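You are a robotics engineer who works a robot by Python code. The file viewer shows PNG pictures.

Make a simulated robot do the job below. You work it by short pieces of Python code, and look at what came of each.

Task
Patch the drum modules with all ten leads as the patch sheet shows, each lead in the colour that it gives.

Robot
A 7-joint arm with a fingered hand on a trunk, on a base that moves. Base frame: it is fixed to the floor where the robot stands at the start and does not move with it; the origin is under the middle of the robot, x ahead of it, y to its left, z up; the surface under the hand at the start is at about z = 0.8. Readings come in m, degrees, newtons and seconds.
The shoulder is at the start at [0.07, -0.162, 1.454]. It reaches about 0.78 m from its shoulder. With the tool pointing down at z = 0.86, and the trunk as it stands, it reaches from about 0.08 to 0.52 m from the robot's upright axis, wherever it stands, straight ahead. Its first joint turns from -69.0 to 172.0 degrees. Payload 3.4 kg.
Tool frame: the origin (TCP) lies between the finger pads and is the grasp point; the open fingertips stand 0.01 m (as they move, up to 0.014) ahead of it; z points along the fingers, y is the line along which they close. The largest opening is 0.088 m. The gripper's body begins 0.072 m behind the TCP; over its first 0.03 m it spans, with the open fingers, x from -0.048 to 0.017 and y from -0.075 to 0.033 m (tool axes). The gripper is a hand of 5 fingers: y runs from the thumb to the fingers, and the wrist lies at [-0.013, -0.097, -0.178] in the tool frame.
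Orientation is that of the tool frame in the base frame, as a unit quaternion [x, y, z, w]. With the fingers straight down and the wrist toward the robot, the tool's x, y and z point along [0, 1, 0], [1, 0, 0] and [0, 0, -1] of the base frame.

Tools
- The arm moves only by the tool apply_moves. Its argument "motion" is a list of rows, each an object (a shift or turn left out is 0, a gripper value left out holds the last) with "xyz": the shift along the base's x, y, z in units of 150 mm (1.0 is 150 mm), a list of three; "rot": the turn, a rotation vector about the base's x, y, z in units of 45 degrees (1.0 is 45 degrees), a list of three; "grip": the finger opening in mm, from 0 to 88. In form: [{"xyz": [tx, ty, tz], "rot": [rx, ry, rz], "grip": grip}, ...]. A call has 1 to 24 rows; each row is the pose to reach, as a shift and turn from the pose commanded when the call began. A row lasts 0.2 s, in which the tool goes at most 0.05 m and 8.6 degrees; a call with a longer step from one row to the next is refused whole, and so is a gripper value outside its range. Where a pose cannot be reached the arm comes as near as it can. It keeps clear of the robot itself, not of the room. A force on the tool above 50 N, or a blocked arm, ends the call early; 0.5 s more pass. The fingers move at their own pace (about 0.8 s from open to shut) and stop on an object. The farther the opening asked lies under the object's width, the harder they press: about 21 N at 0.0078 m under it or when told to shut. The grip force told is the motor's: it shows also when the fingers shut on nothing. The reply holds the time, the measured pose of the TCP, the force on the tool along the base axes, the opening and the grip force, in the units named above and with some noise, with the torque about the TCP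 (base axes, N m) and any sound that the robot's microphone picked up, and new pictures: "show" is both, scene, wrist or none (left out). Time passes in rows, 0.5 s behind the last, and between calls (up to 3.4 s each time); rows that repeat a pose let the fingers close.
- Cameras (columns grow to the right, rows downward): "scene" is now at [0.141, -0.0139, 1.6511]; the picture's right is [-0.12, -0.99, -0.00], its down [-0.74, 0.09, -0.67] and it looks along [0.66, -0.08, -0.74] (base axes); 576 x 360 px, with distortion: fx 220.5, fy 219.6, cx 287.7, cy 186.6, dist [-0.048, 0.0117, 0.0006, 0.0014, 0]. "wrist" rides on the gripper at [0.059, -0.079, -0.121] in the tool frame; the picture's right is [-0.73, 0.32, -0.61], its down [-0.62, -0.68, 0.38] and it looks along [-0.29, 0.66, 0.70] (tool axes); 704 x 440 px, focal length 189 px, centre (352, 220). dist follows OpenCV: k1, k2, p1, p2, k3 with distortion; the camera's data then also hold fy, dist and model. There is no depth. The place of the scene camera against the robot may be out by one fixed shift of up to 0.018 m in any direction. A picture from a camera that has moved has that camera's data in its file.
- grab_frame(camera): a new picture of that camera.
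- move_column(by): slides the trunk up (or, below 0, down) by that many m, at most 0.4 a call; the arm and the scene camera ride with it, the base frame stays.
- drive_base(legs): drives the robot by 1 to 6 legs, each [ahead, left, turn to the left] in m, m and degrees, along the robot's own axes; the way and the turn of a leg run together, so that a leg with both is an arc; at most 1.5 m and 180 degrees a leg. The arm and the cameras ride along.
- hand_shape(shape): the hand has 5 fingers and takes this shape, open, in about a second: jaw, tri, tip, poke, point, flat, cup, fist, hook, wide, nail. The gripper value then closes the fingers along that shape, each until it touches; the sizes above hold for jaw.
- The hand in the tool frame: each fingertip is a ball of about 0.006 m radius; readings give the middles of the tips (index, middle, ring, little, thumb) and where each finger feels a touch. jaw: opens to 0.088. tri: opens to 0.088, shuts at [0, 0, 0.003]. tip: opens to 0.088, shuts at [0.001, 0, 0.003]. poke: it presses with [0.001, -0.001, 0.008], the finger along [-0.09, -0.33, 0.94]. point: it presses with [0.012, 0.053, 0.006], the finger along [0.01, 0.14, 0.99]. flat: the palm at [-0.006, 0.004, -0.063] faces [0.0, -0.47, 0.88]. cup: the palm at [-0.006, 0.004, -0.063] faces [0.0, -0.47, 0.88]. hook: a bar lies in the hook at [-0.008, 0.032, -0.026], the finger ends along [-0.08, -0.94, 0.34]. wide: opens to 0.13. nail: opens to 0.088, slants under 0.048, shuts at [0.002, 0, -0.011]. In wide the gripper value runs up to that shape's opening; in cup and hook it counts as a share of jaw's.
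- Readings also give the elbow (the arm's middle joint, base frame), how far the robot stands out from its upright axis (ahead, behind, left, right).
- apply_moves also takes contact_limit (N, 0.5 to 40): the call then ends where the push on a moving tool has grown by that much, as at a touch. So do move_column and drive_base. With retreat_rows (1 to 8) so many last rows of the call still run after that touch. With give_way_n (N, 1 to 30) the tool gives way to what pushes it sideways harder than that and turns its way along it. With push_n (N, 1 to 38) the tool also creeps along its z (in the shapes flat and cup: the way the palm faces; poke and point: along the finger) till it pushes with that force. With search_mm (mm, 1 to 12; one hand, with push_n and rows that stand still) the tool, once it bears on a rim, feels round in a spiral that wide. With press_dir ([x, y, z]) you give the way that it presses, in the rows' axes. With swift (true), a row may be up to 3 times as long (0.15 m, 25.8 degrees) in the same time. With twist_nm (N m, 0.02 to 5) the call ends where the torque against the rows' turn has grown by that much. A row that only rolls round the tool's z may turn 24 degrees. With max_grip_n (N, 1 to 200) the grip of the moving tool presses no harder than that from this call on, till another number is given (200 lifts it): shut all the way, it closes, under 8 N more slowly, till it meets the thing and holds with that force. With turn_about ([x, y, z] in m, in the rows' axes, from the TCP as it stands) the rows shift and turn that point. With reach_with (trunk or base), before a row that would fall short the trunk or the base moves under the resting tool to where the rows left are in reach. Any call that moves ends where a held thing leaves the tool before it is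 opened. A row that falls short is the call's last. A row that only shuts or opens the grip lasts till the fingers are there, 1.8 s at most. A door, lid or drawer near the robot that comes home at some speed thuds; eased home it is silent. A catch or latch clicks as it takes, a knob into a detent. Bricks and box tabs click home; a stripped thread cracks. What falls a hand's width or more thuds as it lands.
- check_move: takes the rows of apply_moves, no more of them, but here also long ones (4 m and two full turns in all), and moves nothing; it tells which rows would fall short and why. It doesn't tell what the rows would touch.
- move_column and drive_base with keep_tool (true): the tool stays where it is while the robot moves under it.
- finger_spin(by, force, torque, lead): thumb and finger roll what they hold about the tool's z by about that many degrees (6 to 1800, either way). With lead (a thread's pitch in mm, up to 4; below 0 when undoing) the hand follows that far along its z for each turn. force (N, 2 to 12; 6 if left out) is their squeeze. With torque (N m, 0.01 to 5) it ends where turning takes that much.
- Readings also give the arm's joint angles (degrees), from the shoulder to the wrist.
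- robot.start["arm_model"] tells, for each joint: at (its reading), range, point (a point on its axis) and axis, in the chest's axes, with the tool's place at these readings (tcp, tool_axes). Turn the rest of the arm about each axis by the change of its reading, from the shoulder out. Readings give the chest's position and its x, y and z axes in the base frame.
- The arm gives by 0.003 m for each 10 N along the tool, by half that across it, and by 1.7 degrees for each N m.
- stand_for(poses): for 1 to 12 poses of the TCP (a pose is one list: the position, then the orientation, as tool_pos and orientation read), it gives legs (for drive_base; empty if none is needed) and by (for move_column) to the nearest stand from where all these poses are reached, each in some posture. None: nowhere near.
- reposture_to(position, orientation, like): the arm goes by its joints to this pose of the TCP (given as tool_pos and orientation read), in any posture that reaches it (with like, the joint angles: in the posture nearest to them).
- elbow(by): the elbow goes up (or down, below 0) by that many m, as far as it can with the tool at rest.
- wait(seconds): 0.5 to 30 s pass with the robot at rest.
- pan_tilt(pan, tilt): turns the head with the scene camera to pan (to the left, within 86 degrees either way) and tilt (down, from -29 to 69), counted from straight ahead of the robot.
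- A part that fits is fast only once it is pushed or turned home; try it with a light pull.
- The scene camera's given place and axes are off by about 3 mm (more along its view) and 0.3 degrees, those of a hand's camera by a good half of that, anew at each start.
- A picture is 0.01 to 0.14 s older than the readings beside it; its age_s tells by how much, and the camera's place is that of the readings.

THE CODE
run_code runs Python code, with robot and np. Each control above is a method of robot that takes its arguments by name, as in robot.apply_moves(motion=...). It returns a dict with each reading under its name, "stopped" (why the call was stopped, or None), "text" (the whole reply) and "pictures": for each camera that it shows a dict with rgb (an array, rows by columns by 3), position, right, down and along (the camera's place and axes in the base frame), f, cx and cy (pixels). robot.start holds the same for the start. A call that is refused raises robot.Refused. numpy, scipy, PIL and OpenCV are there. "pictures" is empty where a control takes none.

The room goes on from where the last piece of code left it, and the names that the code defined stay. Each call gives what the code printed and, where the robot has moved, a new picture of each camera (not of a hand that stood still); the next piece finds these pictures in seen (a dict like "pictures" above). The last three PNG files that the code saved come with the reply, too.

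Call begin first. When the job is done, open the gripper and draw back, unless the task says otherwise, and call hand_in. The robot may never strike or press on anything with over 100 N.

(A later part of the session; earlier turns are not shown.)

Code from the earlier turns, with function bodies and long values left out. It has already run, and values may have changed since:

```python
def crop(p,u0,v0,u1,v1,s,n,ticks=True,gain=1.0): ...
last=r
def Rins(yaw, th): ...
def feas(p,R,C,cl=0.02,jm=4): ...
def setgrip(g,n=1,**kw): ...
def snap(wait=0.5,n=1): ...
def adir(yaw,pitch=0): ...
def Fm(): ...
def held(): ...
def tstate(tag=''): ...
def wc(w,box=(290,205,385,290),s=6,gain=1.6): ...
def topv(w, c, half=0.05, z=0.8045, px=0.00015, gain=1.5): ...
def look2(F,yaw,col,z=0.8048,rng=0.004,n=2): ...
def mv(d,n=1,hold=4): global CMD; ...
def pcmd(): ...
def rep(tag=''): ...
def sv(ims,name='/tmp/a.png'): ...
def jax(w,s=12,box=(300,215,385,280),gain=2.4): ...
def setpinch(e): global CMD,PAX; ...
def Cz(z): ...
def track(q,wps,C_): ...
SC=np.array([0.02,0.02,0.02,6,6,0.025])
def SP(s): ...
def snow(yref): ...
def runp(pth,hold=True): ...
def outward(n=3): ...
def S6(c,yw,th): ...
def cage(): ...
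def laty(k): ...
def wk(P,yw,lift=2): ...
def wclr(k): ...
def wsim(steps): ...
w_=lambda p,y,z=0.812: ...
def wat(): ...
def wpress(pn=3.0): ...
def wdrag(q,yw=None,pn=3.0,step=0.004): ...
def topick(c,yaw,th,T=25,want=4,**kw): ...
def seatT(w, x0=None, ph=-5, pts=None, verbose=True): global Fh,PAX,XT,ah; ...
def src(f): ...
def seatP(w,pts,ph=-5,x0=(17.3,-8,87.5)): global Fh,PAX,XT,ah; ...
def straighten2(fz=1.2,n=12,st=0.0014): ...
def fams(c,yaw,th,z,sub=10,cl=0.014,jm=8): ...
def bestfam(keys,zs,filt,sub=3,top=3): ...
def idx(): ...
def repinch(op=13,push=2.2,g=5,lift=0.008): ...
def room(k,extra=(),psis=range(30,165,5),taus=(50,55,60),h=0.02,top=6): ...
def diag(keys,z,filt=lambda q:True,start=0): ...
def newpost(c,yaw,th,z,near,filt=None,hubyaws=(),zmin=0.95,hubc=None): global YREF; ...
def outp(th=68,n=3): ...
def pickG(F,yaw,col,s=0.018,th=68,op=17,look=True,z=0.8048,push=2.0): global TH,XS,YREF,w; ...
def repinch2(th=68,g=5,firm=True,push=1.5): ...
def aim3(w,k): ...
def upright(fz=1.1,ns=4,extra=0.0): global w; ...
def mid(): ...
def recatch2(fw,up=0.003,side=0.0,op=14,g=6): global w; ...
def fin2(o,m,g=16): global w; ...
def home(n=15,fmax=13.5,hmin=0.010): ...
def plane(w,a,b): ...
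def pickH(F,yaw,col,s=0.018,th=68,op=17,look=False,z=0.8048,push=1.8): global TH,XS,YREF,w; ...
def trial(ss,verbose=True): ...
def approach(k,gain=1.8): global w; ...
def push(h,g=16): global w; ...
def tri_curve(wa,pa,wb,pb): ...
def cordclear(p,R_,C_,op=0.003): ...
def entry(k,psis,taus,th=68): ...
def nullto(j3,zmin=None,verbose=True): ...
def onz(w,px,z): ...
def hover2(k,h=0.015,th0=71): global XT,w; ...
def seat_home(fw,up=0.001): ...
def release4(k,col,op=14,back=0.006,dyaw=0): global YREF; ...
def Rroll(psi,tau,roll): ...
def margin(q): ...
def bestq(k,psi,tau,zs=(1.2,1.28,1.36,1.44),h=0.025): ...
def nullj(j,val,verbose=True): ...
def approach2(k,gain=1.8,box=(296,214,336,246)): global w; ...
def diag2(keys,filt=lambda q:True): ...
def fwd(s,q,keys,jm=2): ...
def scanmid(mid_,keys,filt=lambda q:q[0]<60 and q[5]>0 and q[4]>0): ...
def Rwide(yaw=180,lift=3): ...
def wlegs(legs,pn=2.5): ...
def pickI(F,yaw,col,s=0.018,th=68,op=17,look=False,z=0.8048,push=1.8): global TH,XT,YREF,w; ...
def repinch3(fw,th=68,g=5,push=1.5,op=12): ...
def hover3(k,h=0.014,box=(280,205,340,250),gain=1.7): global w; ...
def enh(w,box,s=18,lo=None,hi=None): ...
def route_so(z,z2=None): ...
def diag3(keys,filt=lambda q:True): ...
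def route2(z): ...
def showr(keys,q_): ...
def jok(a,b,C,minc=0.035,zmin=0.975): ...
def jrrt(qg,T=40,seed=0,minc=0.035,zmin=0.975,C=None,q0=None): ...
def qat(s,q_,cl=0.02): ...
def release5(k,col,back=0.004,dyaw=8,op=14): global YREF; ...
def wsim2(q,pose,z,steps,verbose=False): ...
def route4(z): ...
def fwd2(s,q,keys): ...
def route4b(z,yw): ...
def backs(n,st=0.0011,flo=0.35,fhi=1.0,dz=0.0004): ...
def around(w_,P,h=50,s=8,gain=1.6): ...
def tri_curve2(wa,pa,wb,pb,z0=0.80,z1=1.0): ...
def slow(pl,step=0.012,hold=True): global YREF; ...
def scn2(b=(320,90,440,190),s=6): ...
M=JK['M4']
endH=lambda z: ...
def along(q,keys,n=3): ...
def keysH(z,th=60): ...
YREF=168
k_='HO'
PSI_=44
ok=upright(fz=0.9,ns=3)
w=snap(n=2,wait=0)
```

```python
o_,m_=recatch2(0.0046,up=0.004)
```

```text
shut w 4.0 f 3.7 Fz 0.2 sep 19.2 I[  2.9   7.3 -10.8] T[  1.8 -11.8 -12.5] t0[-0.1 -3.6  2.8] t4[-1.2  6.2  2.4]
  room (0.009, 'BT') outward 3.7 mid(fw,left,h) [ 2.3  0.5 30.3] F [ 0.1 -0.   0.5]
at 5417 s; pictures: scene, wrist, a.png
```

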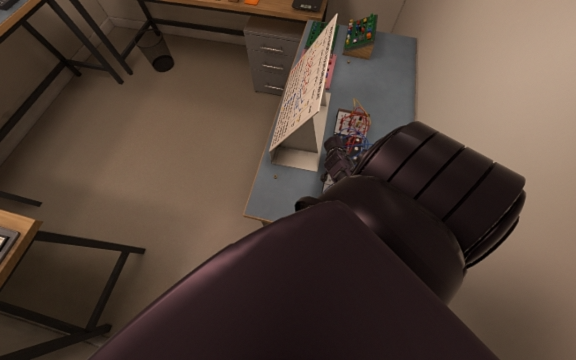

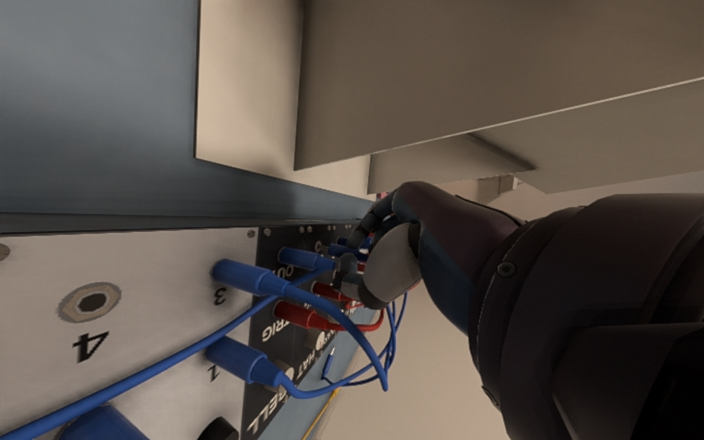

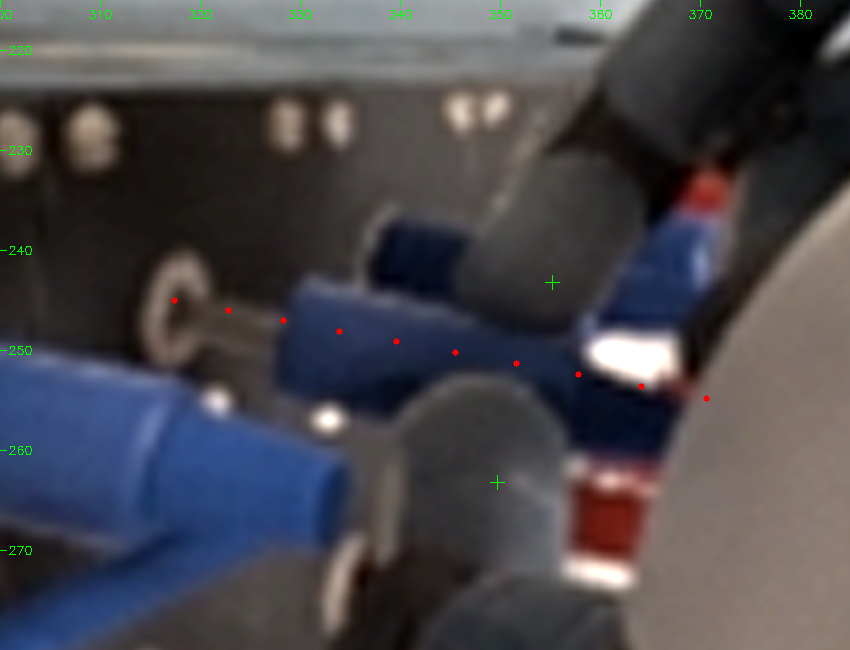

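```python
o_,m_=recatch2(0.0032,up=-0.001)
```

```text
shut w 4.5 f 6.3 Fz 0.2 sep 18.4 I[ 3.5  7.  -9.4] T[  2.2 -11.2 -11.9] t0[-1.  -3.5 -0.2] t4[-0.9  5.   1.7]
  room (0.0085, 'BT') outward 3.1 mid(fw,left,h) [ 4.   1.2 28.1] F [-0.3 -0.4  0.2]
at 5423 s; pictures: scene, wrist, a.png
```

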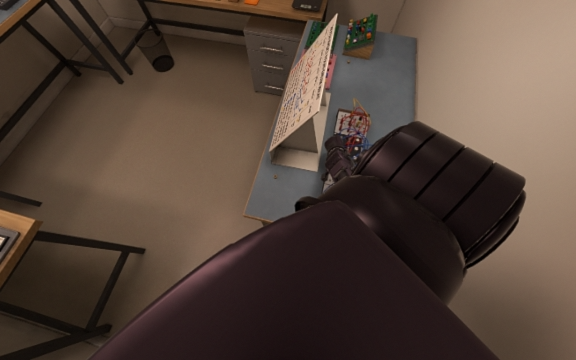

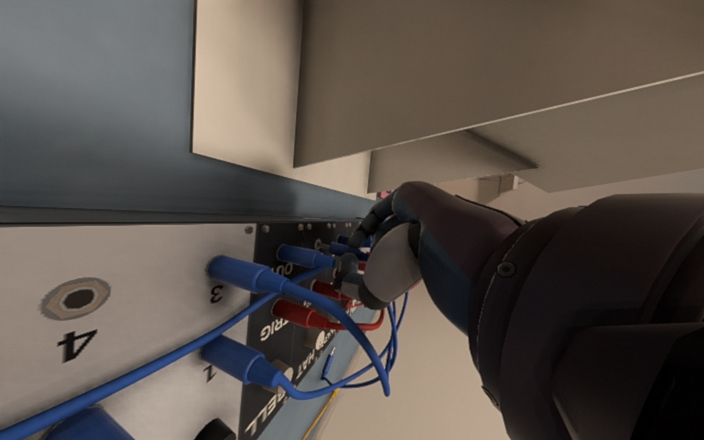

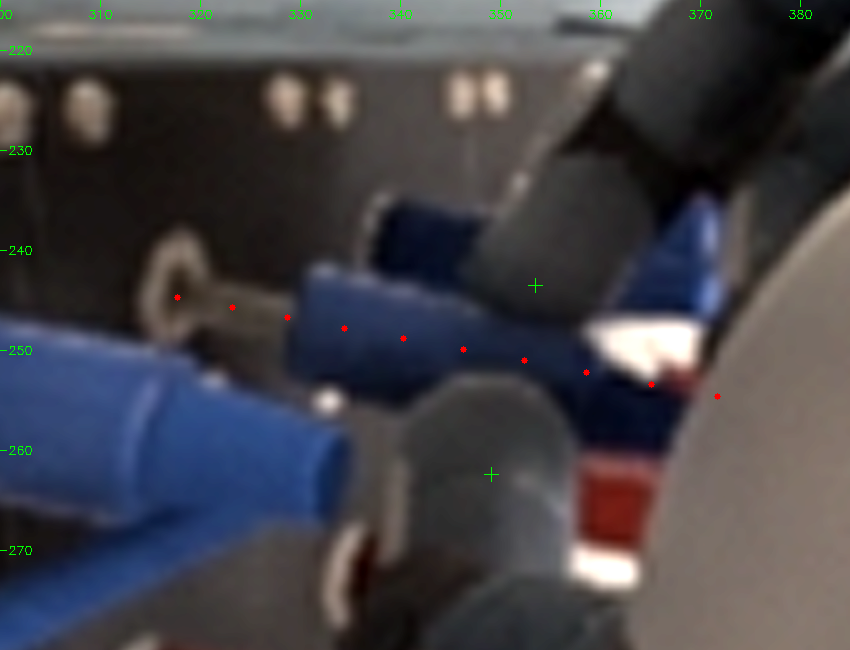

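```python
setpinch(adir(PSI_)*0.0058+adir(PSI_+90)*0.0007+[0,0,m_[2]])
ok=straighten2(fz=1.2)
if ok:
    for i in range(6):
        mv(np.r_[laty(0.0004)[:2],-0.0009],hold=3); rep('sink')
        if Fm()[2]>3.0 or last['grip_width']<0.003: break
w=snap(n=2,wait=0); tstate(); print(outward(3),np.round(mid()*1000,1)); sv([jax(w,s=10,gain=2.4)])
```

```text
str pinch cmd 3.9 -2.1 h 27.6 read 3.6 -0.3 28.7 | F 0.3 0.2 1.0 w 4.5 g 6 
  str pinch cmd 2.7 -1.4 h 27.6 read 2.0 0.1 29.1 | F 0.4 0.2 1.1 w 4.5 g 6 
  str pinch cmd 1.5 -0.8 h 27.6 read 0.9 0.4 28.1 | F 0.7 0.1 1.2 w 4.4 g 6 
  str pinch cmd 0.2 -0.1 h 27.6 read -0.9 1.2 27.4 | F 0.3 0.2 1.7 w 4.0 g 6 
  sink pinch cmd 0.2 -0.1 h 26.7 read -0.9 1.2 27.4 | F 0.5 0.3 2.4 w 4.0 g 6 
  sink pinch cmd 0.2 -0.1 h 25.8 read -1.4 1.2 26.9 | F 0.9 0.0 2.8 w 4.0 g 6 
  sink pinch cmd 0.2 -0.1 h 24.9 read -1.3 1.8 27.0 | F 1.0 0.4 3.5 w 4.0 g 6 
 w 4.0 f 6.3 Fz 3.5 sep 16.6 I[ 2.7  5.6 -9.7] T[  1.2 -10.9 -10.3] t0[-0.5 -2.   2.1] t4[ 0.   4.7 -0.4]
0.0020540654100819804 [-1.   0.3 27. ]
at 5430 s; pictures: scene, wrist, a.png
```

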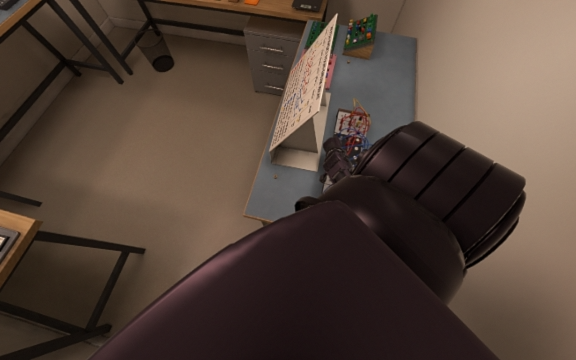

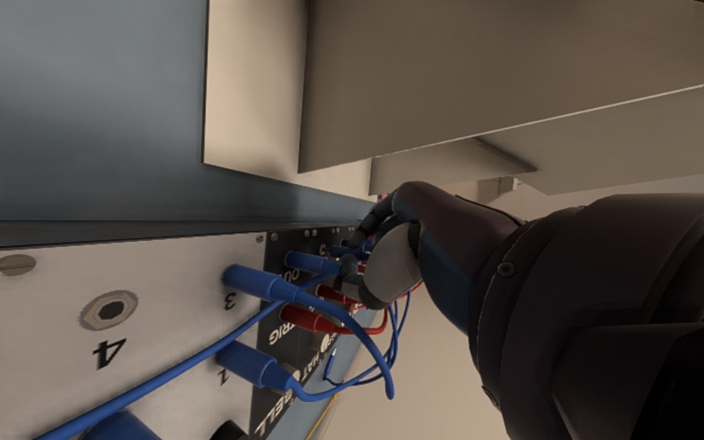

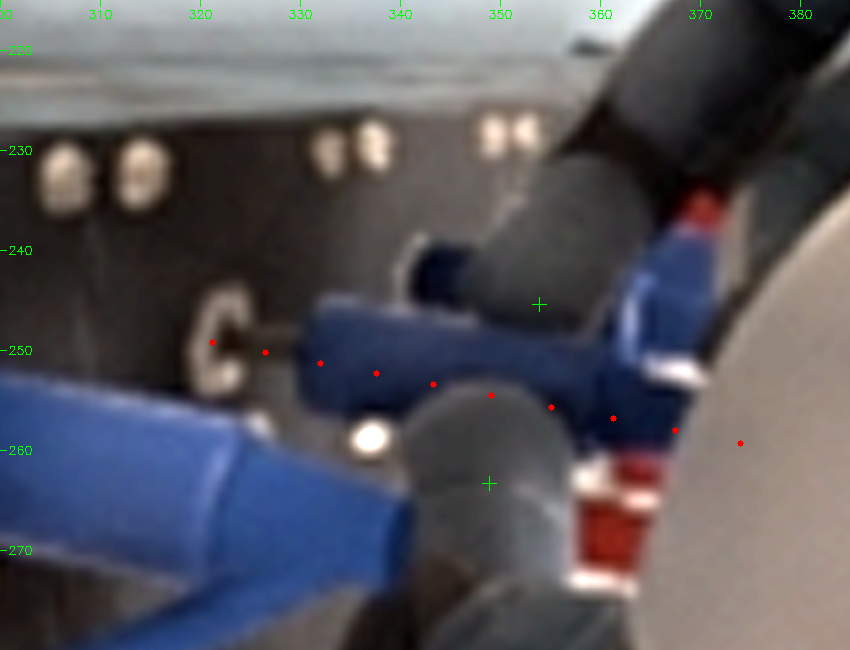

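```python
mv([0,0,0.001],hold=1); ok=push(pcmd()[2])
```

```text
w 3.3 f 7.6 Fz 1.2 sep 17.2 I[  3.3   6.2 -10.1] T[  2.8 -11.  -11.1] t0[-1.9 -3.2  1.3] t4[-2.   4.2  1. ]
   pinch cmd 0.1 0.2 h 24.4 read -0.7 0.8 24.3 | F 0.1 0.4 1.9 w 3.0 g 8 
   pinch cmd 0.2 0.2 h 22.9 read -0.5 -0.6 21.5 | F 0.2 0.4 3.6 w 3.8 g 16 
   pinch cmd 0.1 0.0 h 21.4 read -0.5 -0.4 21.0 | F -0.3 0.1 6.4 w 3.9 g 16 
   pinch cmd 0.1 0.0 h 20.4 read -0.4 0.0 21.7 | F -0.9 -0.4 6.8 w 3.9 g 16 
   pinch cmd -0.1 -0.2 h 19.4 read -0.2 -0.1 21.3 | F -1.0 -0.3 8.4 w 4.3 g 16 
   pinch cmd -0.2 -0.5 h 18.4 read 0.1 -1.1 19.8 | F -0.9 0.0 9.1 w 4.5 g 16 
   pinch cmd -0.2 -0.4 h 17.4 read 0.1 -1.1 19.7 | F -0.7 0.4 8.7 w 4.5 g 16 
   pinch cmd -0.3 -0.5 h 16.4 read -0.2 -0.5 20.1 | F -0.5 0.4 8.4 w 4.6 g 16 
   pinch cmd -0.3 -0.5 h 15.4 read 1.2 0.5 17.3 | F -0.1 0.5 8.2 w 4.6 g 16 
   pinch cmd -0.4 -0.5 h 14.4 read 0.2 1.3 16.1 | F -0.9 -1.4 8.4 w 4.6 g 16 ['heard: snap']
 w 4.6 f 15.7 Fz 8.4 sep 16.8 I[  3.2   5.8 -10.5] T[  1.1 -10.8 -11.7] t0[-0.4 -2.5  3.9] t4[1.  3.8 4.2]
True
at 5442 s; pictures: scene, wrist, a.png
```

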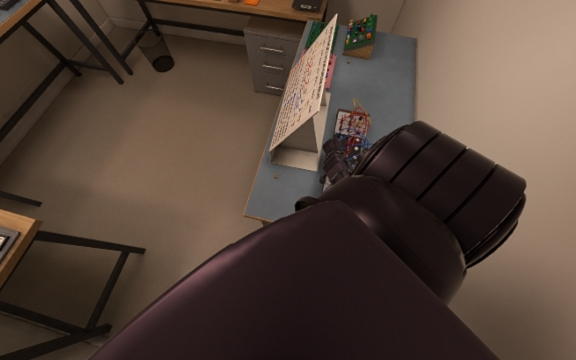

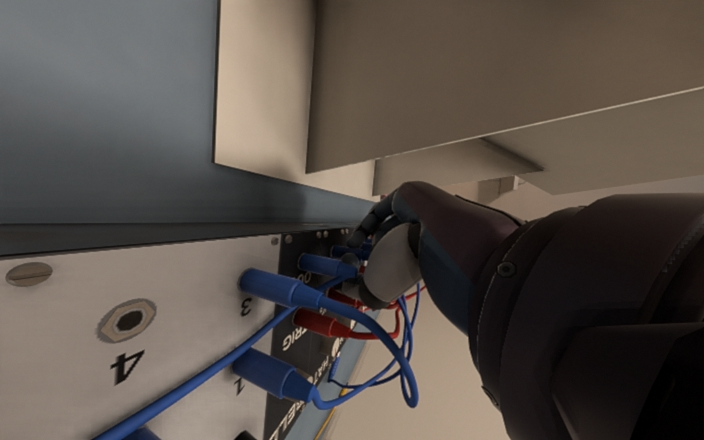

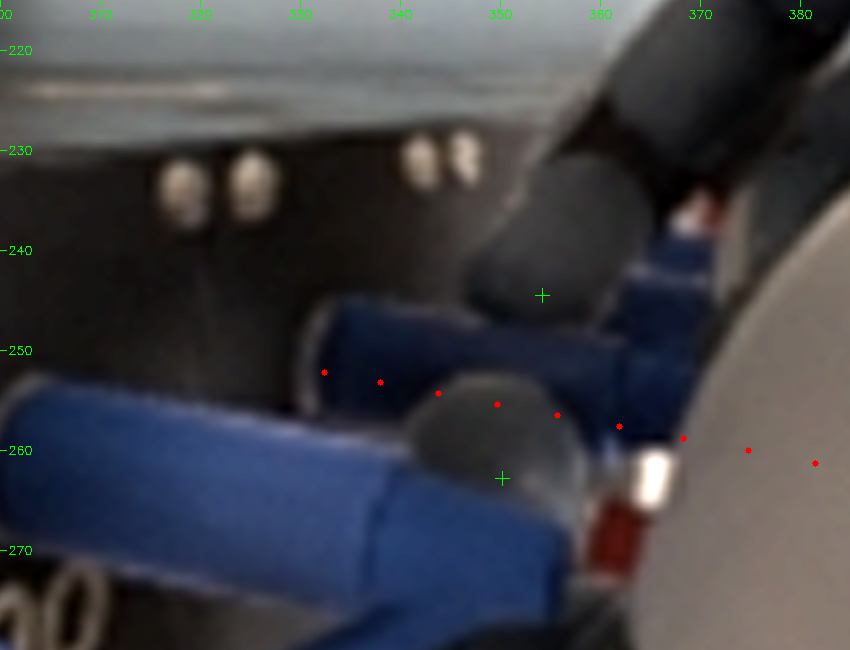

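```python
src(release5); ok=release5('HO','b'); print(ok,snow(YREF)); w=snap(n=2); sv([crop(w,200,180,400,400,4,None,gain=1.8,ticks=True)])
```

```text
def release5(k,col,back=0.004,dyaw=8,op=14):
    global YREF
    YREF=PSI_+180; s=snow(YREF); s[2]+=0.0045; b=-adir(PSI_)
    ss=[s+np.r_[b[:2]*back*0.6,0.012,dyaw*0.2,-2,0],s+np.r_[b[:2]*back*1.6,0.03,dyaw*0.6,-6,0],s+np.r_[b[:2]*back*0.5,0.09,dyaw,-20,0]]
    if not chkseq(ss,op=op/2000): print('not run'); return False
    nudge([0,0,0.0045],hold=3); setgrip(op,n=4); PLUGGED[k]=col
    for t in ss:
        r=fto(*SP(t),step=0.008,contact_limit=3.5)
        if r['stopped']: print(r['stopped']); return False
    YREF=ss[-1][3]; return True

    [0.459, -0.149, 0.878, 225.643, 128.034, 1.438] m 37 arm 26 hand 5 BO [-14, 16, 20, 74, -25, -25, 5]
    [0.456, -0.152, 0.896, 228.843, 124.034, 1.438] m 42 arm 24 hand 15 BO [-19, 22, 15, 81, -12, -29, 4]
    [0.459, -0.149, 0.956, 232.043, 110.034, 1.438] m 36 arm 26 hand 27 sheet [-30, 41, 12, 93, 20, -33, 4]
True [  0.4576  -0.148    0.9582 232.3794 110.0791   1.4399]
at 5452 s; pictures: scene, wrist, a.png
```

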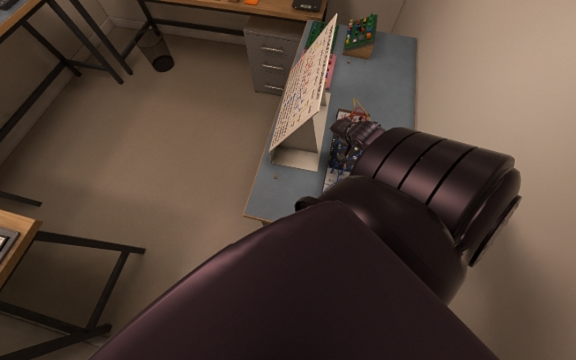

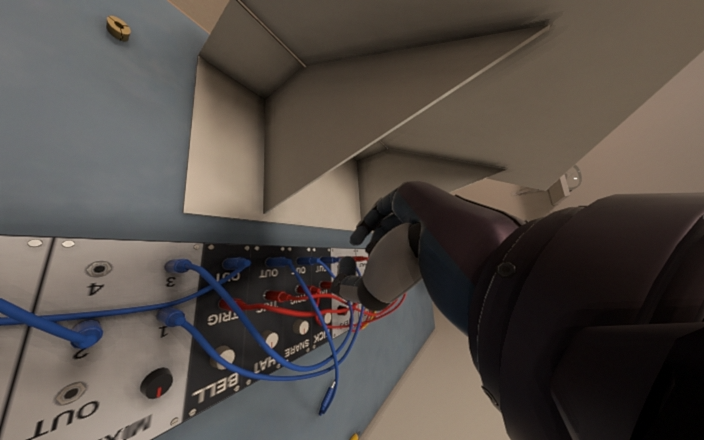

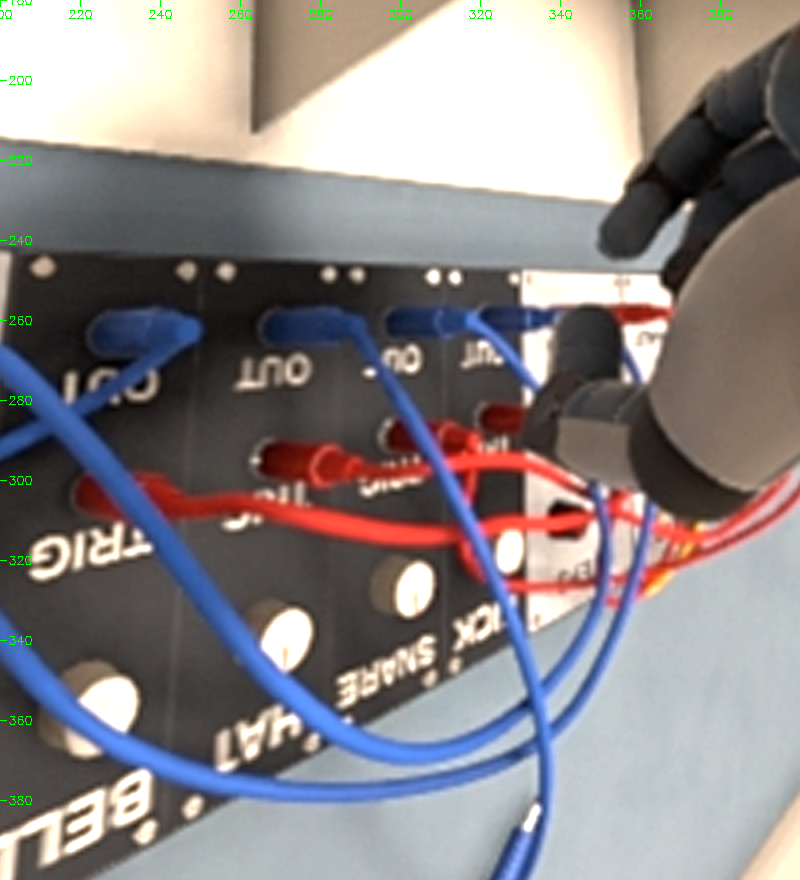

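```python
pl=[[0.48,-0.14,1.0,225,102,1.44],[0.56,-0.11,1.0,195,88,1.44],[0.62,-0.07,0.99,165,80,1.44]]
if trial(pl):
    runp([np.array(x,float) for x in pl[:2]],hold=False); wA=snap(n=3); runp([np.array(pl[2],float)],hold=False); wB=snap(n=3)
    sv([topv(wA,(0.66,-0.09),half=0.1,px=0.00025),topv(wB,(0.66,-0.09),half=0.1,px=0.00025)])
```

```text
[0.48, -0.14, 1.0, 225.0, 102.0, 1.44] m 28 arm 37 hand 36 sheet [-38, 46, 21, 98, 34, -37, 8]
    [0.56, -0.11, 1.0, 195.0, 88.0, 1.44] m 27 arm 36 hand 65 sheet [-39, 41, 34, 87, 44, -38, 19]
    [0.62, -0.07, 0.99, 165.0, 80.0, 1.44] m 28 arm 40 hand 106 wall [-28, 36, 42, 74, 34, -42, 36]
   [0.48, -0.14, 1.0, 225.0, 102.0, 1.44] w 13.6 f 0.0 [-38, 45, 21, 99, 33, -38, 8] 0.040
   [0.56, -0.11, 1.0, 195.0, 88.0, 1.44] w 13.6 f 0.1 [-39, 40, 34, 88, 42, -39, 19] 0.041
   [0.62, -0.07, 0.99, 165.0, 80.0, 1.44] w 13.6 f 0.1 [-29, 36, 43, 75, 35, -43, 35] 0.067
at 5458 s; pictures: scene, wrist, a.png
```

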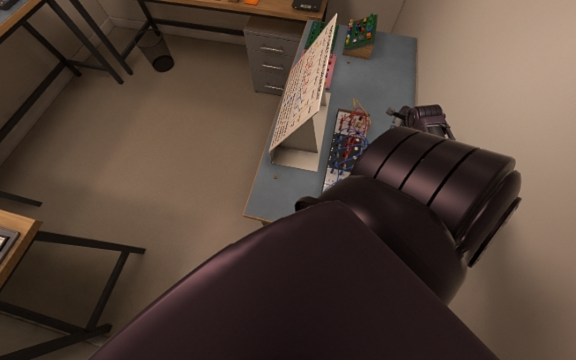

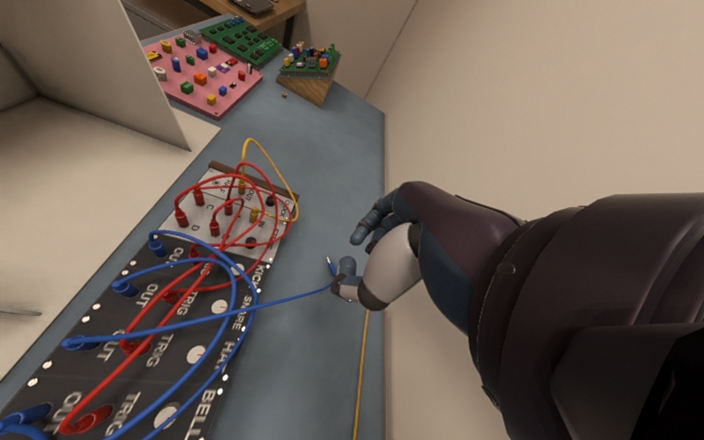

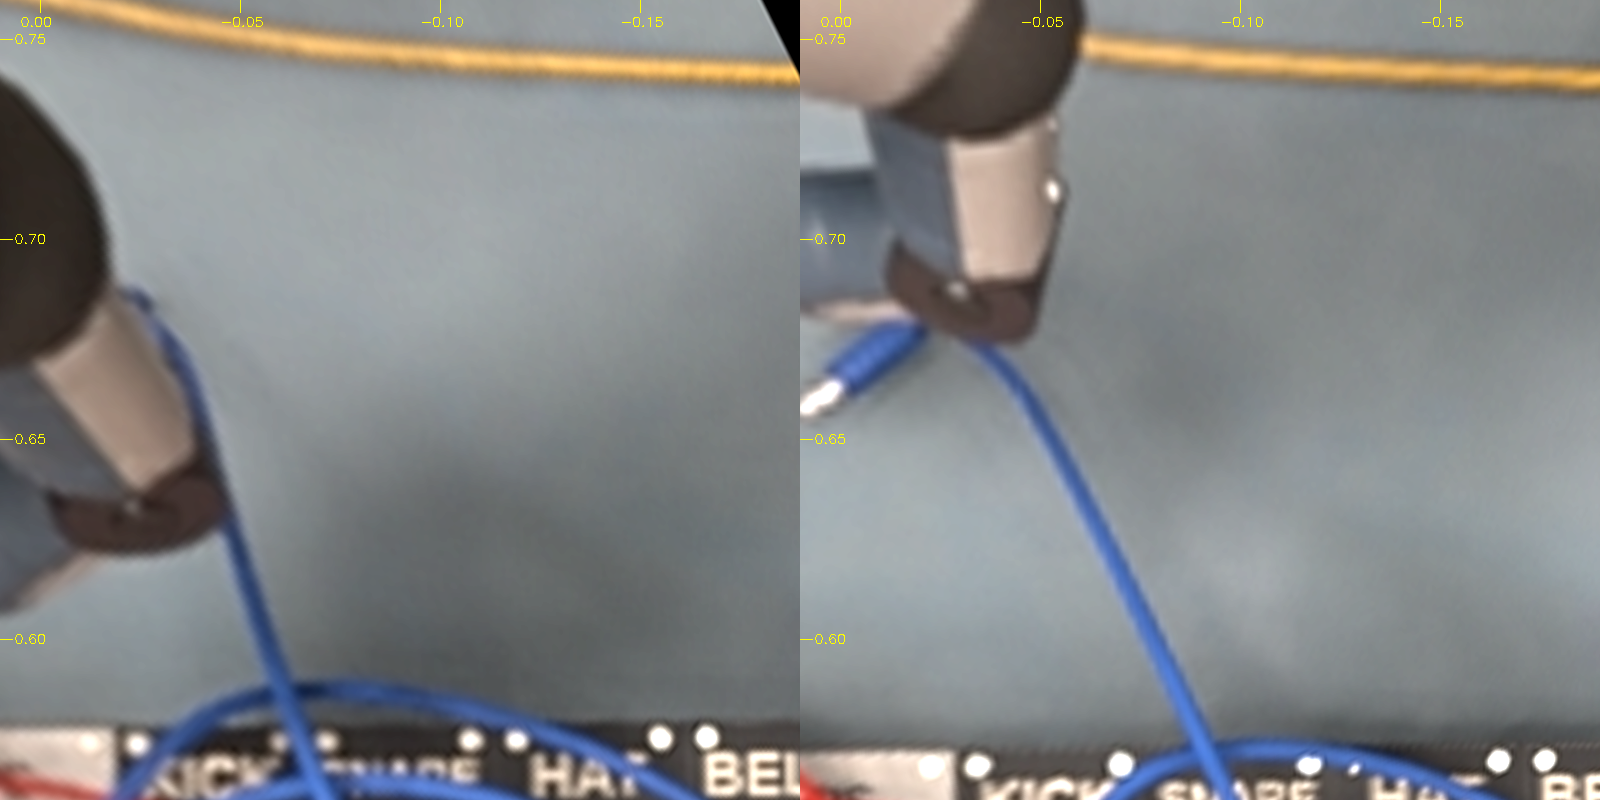

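```python
entry('M4',(20,30,40,50,60,70),(38,44,50),th=62)
Fq=np.array([0.664,0.0,0.8048]); Pk=Fq-adir(128)*0.0175
def keysM(z0,z1,psi=45,tau=45): return [[Pk[0],Pk[1],0.807,128,62,z0],[0.665,-0.03,0.88,130,68,z0],[0.665,-0.03,0.88,130,68,z1],[0.64,-0.07,0.95,145,80,z1],[0.58,-0.14,0.995,180,98,z1],[0.50,-0.22,0.995,210,115,z1],[M[0],M[1],M[2]+0.11,psi+180,90+tau-6,z1],[M[0],M[1],M[2]+0.055,psi+180,90+tau,z1],[M[0],M[1],M[2]+0.016,psi+180,90+tau,z1]]
for z0,z1 in ((1.28,1.34),(1.30,1.39),(1.33,1.42)):
    print(z0,z1); diag3(keysM(z0,z1))
```

```text
20 38: 1M3/10M3/5M3/7M3 | 44: 3M3/10M3/5M3/8M3 | 50: 5M3/10M3/5M3/8M3
30 38: 3M3/14M3/9M3/11M3 | 44: 6M3/14M3/9M3/11M3 | 50: 9M3/14M3/9M3/12M3
40 38: 6M3/18M3/12M3/13case | 44: 9M3/18M3/12M3/13case | 50: 12M3/18M3/12M3/12case
50 38: 3M2/16M2/11M2/13M2 | 44: 7M2/16M2/11M2/13M2 | 50: 10M2/16M2/11M2/12case
60 38: -1M2/12M2/7M2/8M2 | 44: 2M2/12M2/7M2/9M2 | 50: 6M2/12M2/7M2/9M2
70 38: -5M2/7M2/3M2/3M2 | 44: -2M2/7M2/3M2/4M2 | 50: 1M2/8M2/3M2/4M2
1.28 1.34
  z 1.28 [0, 31, 68, 50, 9, -33, 44] m 4 [-36, 14, 7, 111, -41, -51, 21]
1.3 1.39
  z 1.3 [-9, 38, 43, 41, 15, -24, 70] m 14 [-31, 26, -9, 97, -46, -56, 44]
1.33 1.42
at 5458 s; pictures: none, as the robot has not moved
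```

```python
def keysM(z0,z1,mid_,psi=42,tau=47): return [[Pk[0],Pk[1],0.807,128,62,z0],[0.665,-0.03,0.87,130,66,z0],[0.665,-0.03,0.87,130,66,z1]]+[m+[z1] for m in mid_]+[[M[0],M[1],M[2]+0.11,psi+180,90+tau-8,z1],[M[0],M[1],M[2]+0.055,psi+180,90+tau,z1],[M[0],M[1],M[2]+0.016,psi+180,90+tau,z1]]
mids=[[[0.63,-0.07,0.95,148,78],[0.57,-0.14,0.99,182,94],[0.50,-0.22,0.99,210,112]],[[0.63,-0.07,0.95,150,72],[0.57,-0.14,0.99,185,86],[0.50,-0.22,0.99,215,108]]]
RM={}
for i,m in enumerate(mids):
    for z0,z1 in ((1.30,1.37),(1.31,1.385),(1.32,1.40)):
        print(i,z0,z1); RM[i,z0]=diag3(keysM(z0,z1,m))
```

```text
0 1.3 1.37
0 1.31 1.385
0 1.32 1.4
1 1.3 1.37
1 1.31 1.385
1 1.32 1.4
at 5458 s; pictures: none, as the robot has not moved
```

```python
K_=keysM(1.30,1.39,mids[0]); s0=np.array(K_[0]); Q,E=feas(*SP(s0),Cz(s0[5]),cl=0.016,jm=6)
for tq in ((-9,38,43,41,15,-24,70),(10,30,90,41,0,-33,20)):
    q=min(Q,key=lambda q:np.abs(np.degrees(q)-tq).max()); print(np.round(np.degrees(q))); along(q,K_)
```

```text
[ -9.  38.  43.  41.  15. -24.  70.]
   [0.665, -0.03, 0.87, 130.0, 66.0, 1.3] m 35 arm 60 [-21, 35, 48, 69, 15, -46, 73] min|J6| 28
   [0.665, -0.03, 0.87, 130.0, 66.0, 1.39] m 36 arm 69 [-7, 37, 40, 38, 12, -23, 70] min|J6| 23
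   [0.63, -0.07, 0.95, 148.0, 78.0, 1.39] m 32 arm 62 [-30, 37, 40, 80, 20, -49, 64] min|J6| 28
   [0.57, -0.14, 0.99, 182.0, 94.0, 1.39] m 18 arm 12 [-48, 41, 36, 106, 23, -55, 50] min|J6| 50
   [0.5, -0.22, 0.99, 210.0, 112.0, 1.39] m 17 arm 10 [-49, 39, 20, 125, 1, -63, 39] min|J6| 56
   [0.463, -0.26, 0.955, 222.0, 129.0, 1.39] m 14 arm 18 [-40, 32, 0, 122, -28, -67, 32] min|J6| 64
   [0.463, -0.26, 0.9, 222.0, 137.0, 1.39] m 15 arm 50 [-34, 24, -4, 107, -44, -62, 35] min|J6| 62
   [0.463, -0.26, 0.861, 222.0, 137.0, 1.39] m 20 arm 49 [-30, 22, -6, 96, -49, -57, 41] min|J6| 57
[ 13.  31.  92.  41.   3. -28.  17.]
   [0.665, -0.03, 0.87, 130.0, 66.0, 1.3] m 31 arm 60 [16, 23, 90, 69, -3, -50, 18] min|J6| 32
   [0.665, -0.03, 0.87, 130.0, 66.0, 1.39] m 36 arm 69 [13, 30, 91, 38, 0, -26, 17] min|J6| 26
   [0.63, -0.07, 0.95, 148.0, 78.0, 1.39] m 22 arm 74 [9, 17, 82, 80, 1, -59, 6] min|J6| 32
   [0.57, -0.14, 0.99, 182.0, 94.0, 1.39] m 6 arm 43 [-5, 9, 68, 106, 12, -75, -12] min|J6| 62
   [0.5, -0.22, 0.99, 210.0, 112.0, 1.39] m 7 arm -26 [-20, -2, 48, 125, 7, -67, -24] min|J6| 67
   [0.463, -0.26, 0.955, 222.0, 129.0, 1.39] m 11 arm -64 [-27, -12, 34, 122, -15, -45, -28] min|J6| 45
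   [0.463, -0.26, 0.9, 222.0, 137.0, 1.39] m 7 arm -64 [-23, -16, 34, 107, -36, -29, -16] min|J6| 29
   [0.463, -0.26, 0.861, 222.0, 137.0, 1.39] m 8 arm -62 [-20, -15, 36, 96, -45, -22, -7] min|J6| 22
at 5458 s; pictures: none, as the robot has not moved
```

```python
def scan(keys,filt):
    s0=np.array(keys[0],float); Q,E=feas(*SP(s0),Cz(s0[5]),cl=0.014,jm=6); out=[]
    for q0,e in zip(Q,E):
        if not filt(np.degrees(q0)): continue
        q=q0; s=s0; Mm=99; CA=1
        for t in keys[1:]:
            t=np.array(t,float); m_=max(2,int(np.ceil(np.abs((t-s)/(SC*[0.5,0.5,0.5,0.8,0.8,1])).max())))
            for i in range(1,m_+1):
                x=s+(t-s)*i/m_; m,cl,q=track(q,[SP(x)],Cz(x[5])); Mm=min(Mm,m); CA=min(CA,cl)
            s=t
            if Mm<0 or CA<0: break
        if Mm>2 and CA>0.005: print('  ',np.round(np.degrees(q0)).astype(int).tolist(),'elbow z %.3f'%e[2],'m %.0f arm %.0f'%(Mm,CA*1000),np.round(np.degrees(q)).astype(int).tolist()); out.append((Mm,CA,q0))
    return out
SCN=scan(K_,lambda d:25<d[2]<85 and d[5]<0 and abs(d[4])<60)
```

```text
[-11, 40, 39, 41, 16, -24, 75] elbow z 1.073 m 13 arm 6 [-30, 23, -7, 96, -49, -58, 42]
   [-9, 38, 43, 41, 15, -24, 70] elbow z 1.070 m 14 arm 10 [-30, 22, -6, 96, -49, -57, 41]
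   [-8, 37, 47, 41, 15, -25, 66] elbow z 1.066 m 15 arm 14 [-30, 20, -5, 96, -50, -56, 40]
   [-6, 36, 51, 41, 14, -25, 62] elbow z 1.063 m 16 arm 21 [-30, 18, -2, 96, -50, -54, 38]
   [-5, 35, 55, 41, 13, -26, 57] elbow z 1.061 m 17 arm 25 [-30, 15, 1, 96, -51, -51, 35]
   [-3, 34, 58, 41, 12, -26, 53] elbow z 1.058 m 18 arm 12 [-30, 11, 5, 96, -52, -48, 31]
at 5458 s; pictures: none, as the robot has not moved
```

```python
pl=[[0.66,-0.03,0.94,140,70,1.44],[0.66,-0.03,0.94,140,70,1.36],[Pk[0]+0.004,Pk[1]-0.004,0.86,128,62,1.36],[Pk[0]+0.004,Pk[1]-0.004,0.86,128,62,1.30],[Pk[0]+0.006,Pk[1]-0.008,0.835,128,62,1.30]]
if trial(pl):
    setgrip(19); runp([np.array(x,float) for x in pl],hold=False)
    F,y_,rms,w=look2(Fq,128,'b',rng=0.008); sv([IML,topv(w,Pk[:2],half=0.05)])
```

```text
[0.66, -0.03, 0.94, 140.0, 70.0, 1.44] m 40 arm 75 hand 72 wall [-10, 36, 47, 46, 22, -30, 47]
    [0.66, -0.03, 0.94, 140.0, 70.0, 1.36] m 33 arm 75 hand 72 wall [-19, 35, 53, 70, 22, -48, 53]
    [0.679, -0.018, 0.86, 128.0, 62.0, 1.36] m 35 arm 55 hand 56 wall [-5, 36, 53, 38, 15, -23, 57]
    [0.679, -0.018, 0.86, 128.0, 62.0, 1.3] m 41 arm 55 hand 56 wall [-12, 33, 58, 61, 14, -40, 61]
    [0.681, -0.022, 0.835, 128.0, 62.0, 1.3] m 43 arm 53 hand 36 table [-11, 33, 56, 55, 14, -34, 60]
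   [0.66, -0.03, 0.94, 140.0, 70.0, 1.44] w 20.6 f 0.0 [-10, 36, 48, 48, 21, -31, 48] 0.075
   [0.66, -0.03, 0.94, 140.0, 70.0, 1.36] w 20.6 f 0.1 [-20, 35, 53, 71, 21, -49, 55] 0.075
   [0.68, -0.02, 0.86, 128.0, 62.0, 1.36] w 20.6 f 0.1 [-6, 35, 54, 42, 14, -24, 59] 0.056
   [0.68, -0.02, 0.86, 128.0, 62.0, 1.3] w 20.6 f 0.0 [-13, 32, 57, 62, 14, -40, 62] 0.056
   [0.68, -0.02, 0.84, 128.0, 62.0, 1.3] w 20.6 f 0.1 [-12, 33, 56, 54, 15, -34, 60] 0.052
  plug [ 0.6665 -0.0002  0.8048] yaw 128.6 rms 0.26 | edge [-0.5  0.6] -0.5
at 5467 s; pictures: scene, wrist, a.png
```

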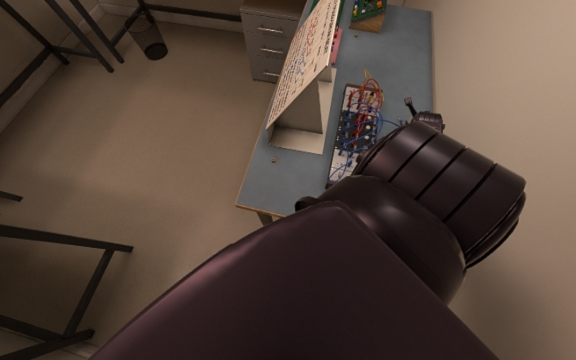

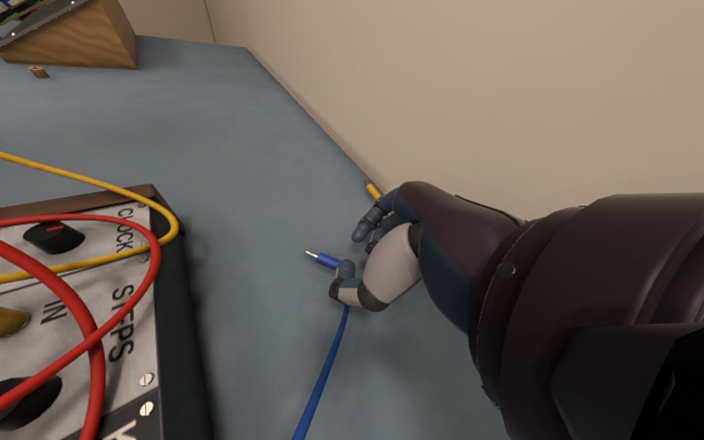

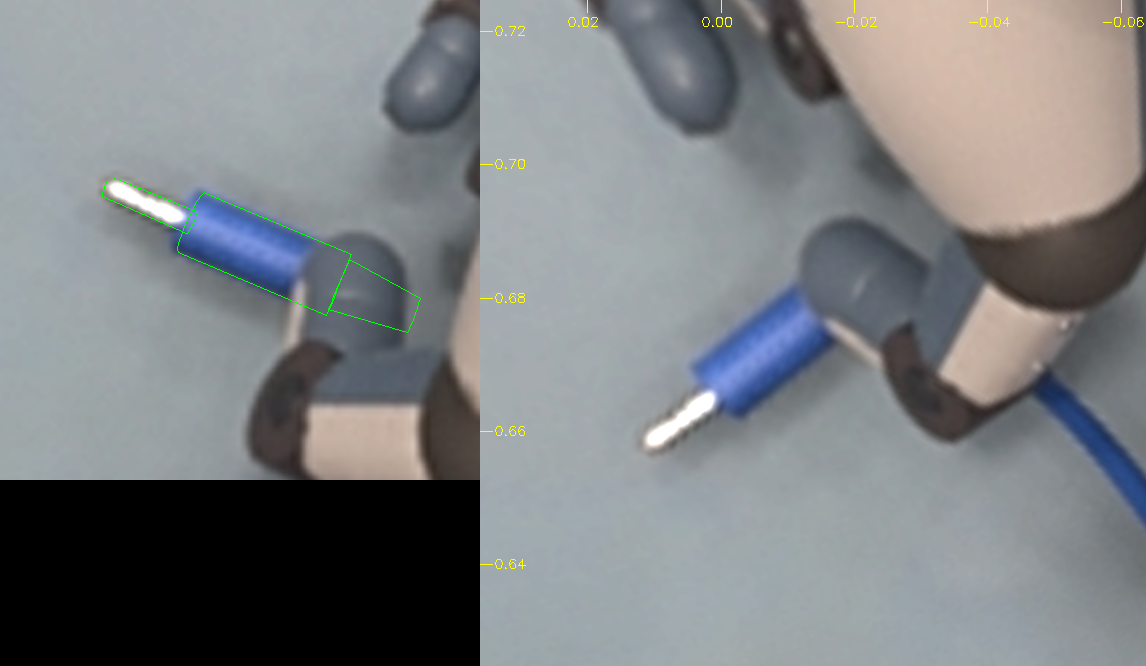

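```python
ok=pickI(np.array([0.6662,0.0001,0.8048]),128.5,'b',th=61,s=0.0175,push=2.4); print(ok,last['joint angles'])
pl=K_[1:7]; print(trial(pl))
```

```text
down -0.5  shut -0.9 w 5.9 f 3.1 Fz 1.8 sep 18.8 I[  3.2   6.7 -10.3] T[  1.9 -12.  -11.2] t0[-1.4 -2.6  1.5] t4[-0.8  4.8  0.3]
  lift w 5.9 f 2.5 Fz 0.2 sep 18.8 I[  3.2   6.7 -10.3] T[  1.9 -12.  -11.2] t0[-0.3 -5.3  0.8] t4[-0.6  5.1  0.2]
  outward 1.2
  seat s 19.5 z -11.2 theta 64.5 ym -2.6 tip [32.6 -5.6  3.1] n 41 rms 0.77
True [-8.4, 34.0, 54.2, 46.8, 15.5, -27.9, 58.7]
    [0.665, -0.03, 0.87, 130.0, 66.0, 1.3] m 33 arm 59 hand 25 table [-14, 31, 56, 69, 12, -48, 62]
    [0.665, -0.03, 0.87, 130.0, 66.0, 1.39] m 36 arm 69 hand 68 case [-4, 34, 51, 38, 10, -24, 59]
    [0.63, -0.07, 0.95, 148.0, 78.0, 1.39] m 28 arm 74 hand 68 case [-23, 31, 48, 80, 18, -53, 52]
    [0.57, -0.14, 0.99, 182.0, 94.0, 1.39] m 22 arm 36 hand 109 case [-40, 33, 41, 106, 23, -59, 36]
    [0.5, -0.22, 0.99, 210.0, 112.0, 1.39] m 18 arm 26 hand 101 sheet [-45, 31, 24, 125, 2, -63, 29]
    [0.463, -0.26, 0.955, 222.0, 129.0, 1.39] m 17 arm 32 hand 72 M3 [-40, 24, 6, 123, -28, -63, 24]
True
at 5476 s; pictures: scene, wrist, a.png
```

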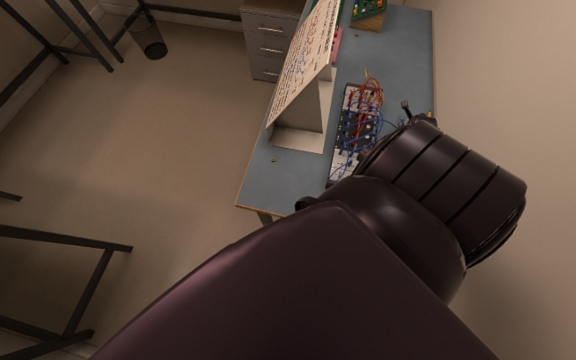

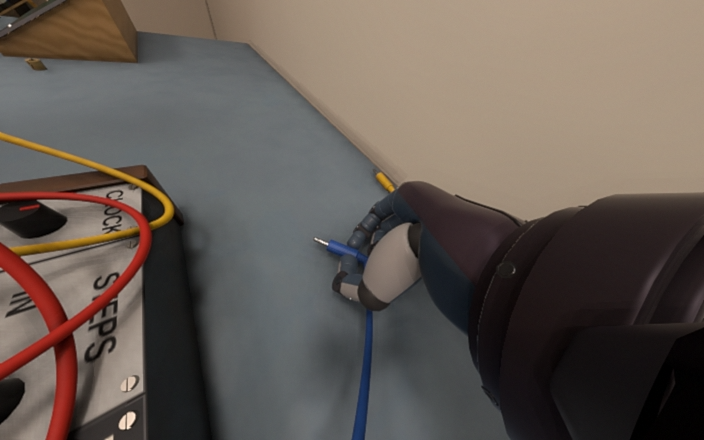

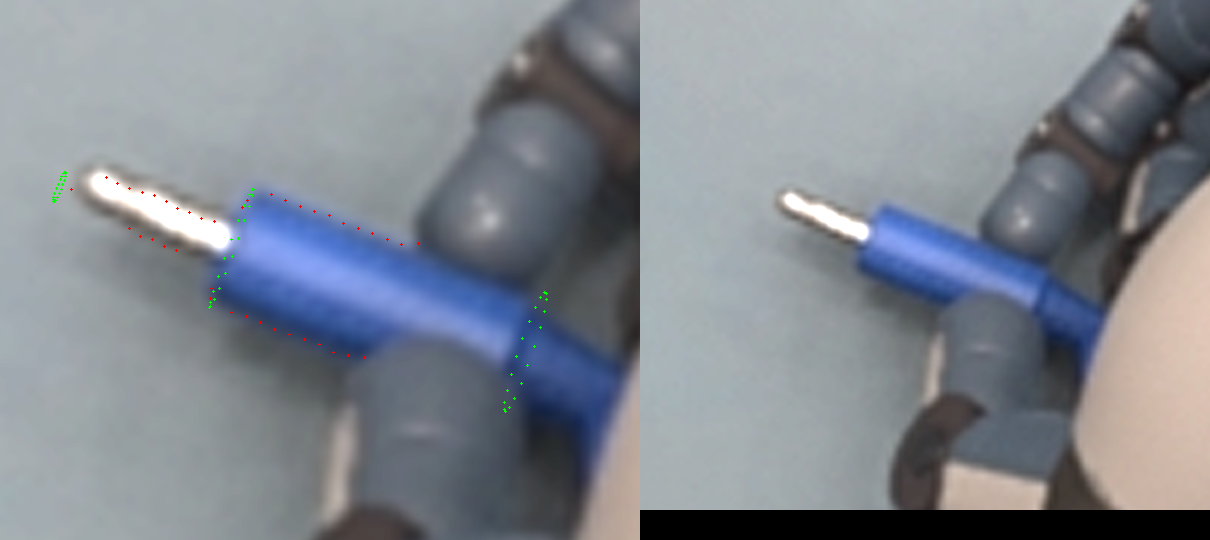

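```python
ims=[]; ok=slow(pl[:1],step=0.014)
if ok: ok=runp([np.array(pl[1],float)]); ims=[]
for t in pl[2:5]:
    if not ok: break
    ok=slow([t],step=0.016); w=snap(n=1,wait=0); ims.append(wc(w))
print(ok,outp(61)); sv(ims[-3:])
```

```text
[0.665, -0.03, 0.87, 130.0, 66.0, 1.3] w 5.9 f 3.4 F [-0.1  0.2 -0.4] [-14, 31, 57, 70, 11, -48, 62] 0.070 
   [0.66, -0.03, 0.87, 130.0, 66.0, 1.39] w 5.8 f 2.9 [-3, 35, 51, 36, 10, -22, 59] 0.070
   [0.63, -0.07, 0.95, 148.0, 78.0, 1.39] w 5.8 f 3.0 F [ 0.5  0.3 -0.3] [-23, 30, 49, 80, 17, -53, 52] 0.093 
   [0.57, -0.14, 0.99, 182.0, 94.0, 1.39] w 5.8 f 3.1 F [-1.1 -0.6 -0.3] [-40, 32, 41, 106, 23, -59, 36] 0.035 
   [0.5, -0.22, 0.99, 210.0, 112.0, 1.39] w 5.8 f 3.1 F [ 0.   0.1 -2. ] [-44, 30, 24, 125, 1, -63, 28] 0.030 
True 1.3690444268912474
at 5498 s; pictures: scene, wrist, a.png
```

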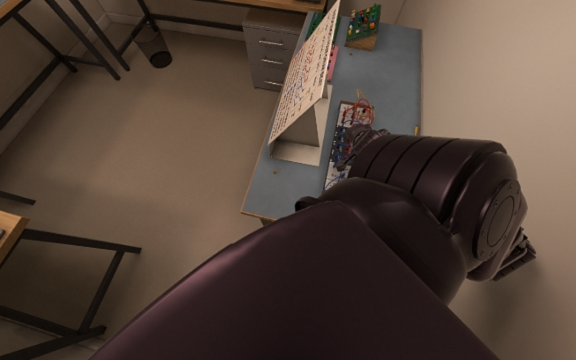

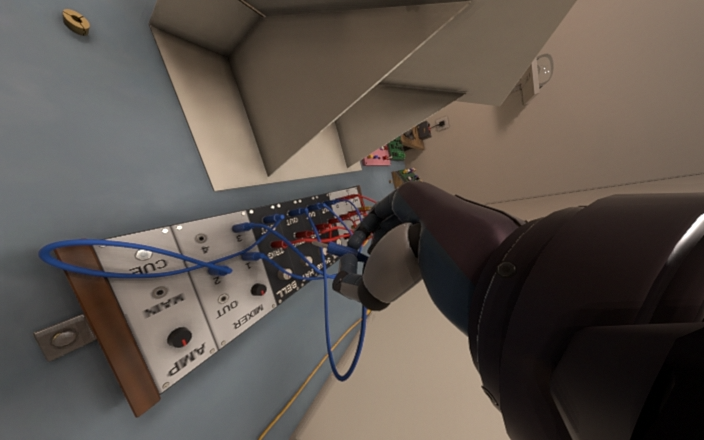

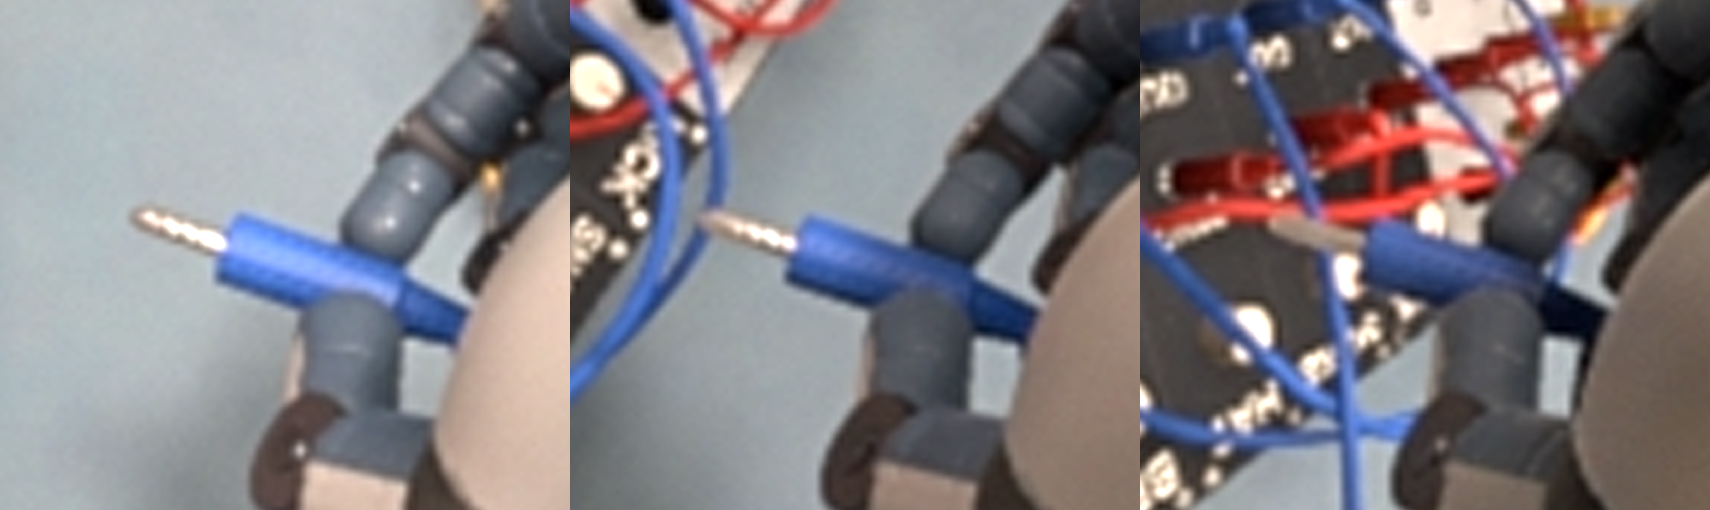

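```python
k_='M4'; PSI_=42; TAU=45; R=Rins(PSI_,TAU)
pl=[[M[0]+0.003,M[1]+0.003,M[2]+0.11,222,128,1.39],[M[0]+0.005,M[1]+0.005,M[2]+0.075,222,135,1.39],[M[0]+0.005,M[1]+0.005,M[2]+0.056,222,135,1.39]]
if trial(pl): ok=slow(pl,step=0.009)
w=snap(n=3); XT=(19,-10,61); im=seatT(w); tstate(); print(outward(2)); sv([im,crop(w,260,190,380,290,8,None,gain=1.8,ticks=True)])
```

```text
[0.466, -0.257, 0.955, 222.0, 128.0, 1.39] m 18 arm 35 hand 71 M3 [-40, 23, 8, 122, -26, -61, 23]
    [0.468, -0.255, 0.92, 222.0, 135.0, 1.39] m 21 arm 43 hand 37 M3 [-36, 19, 4, 112, -39, -58, 26]
    [0.468, -0.255, 0.901, 222.0, 135.0, 1.39] m 25 arm 39 hand 20 M3 [-35, 18, 3, 107, -42, -55, 28]
   [0.466, -0.257, 0.955, 222.0, 128.0, 1.39] w 5.8 f 2.8 F [ 0.   0.1 -0.1] [-40, 24, 7, 122, -26, -61, 23] 0.062 
   [0.468, -0.255, 0.92, 222.0, 135.0, 1.39] w 5.6 f 2.9 F [-0.6  0.4 -0.2] [-36, 19, 4, 112, -40, -57, 26] 0.079 
   [0.468, -0.255, 0.901, 222.0, 135.0, 1.39] w 5.5 f 3.0 F [-0.9  0.5  0. ] [-34, 18, 3, 107, -42, -55, 29] 0.087 
  seat s 17.5 z -7.5 theta 63.2 ym -2.8 tip [30.5 -5.5  6.7] n 49 rms 0.90
 w 5.5 f 3.5 Fz -0.1 sep 18.5 I[  4.2   6.4 -10.8] T[  1.9 -12.  -11.2] t0[-2.4 -4.7  2.8] t4[-1.   4.8  1. ]
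0.004402519554733289
at 5504 s; pictures: scene, wrist, a.png
```

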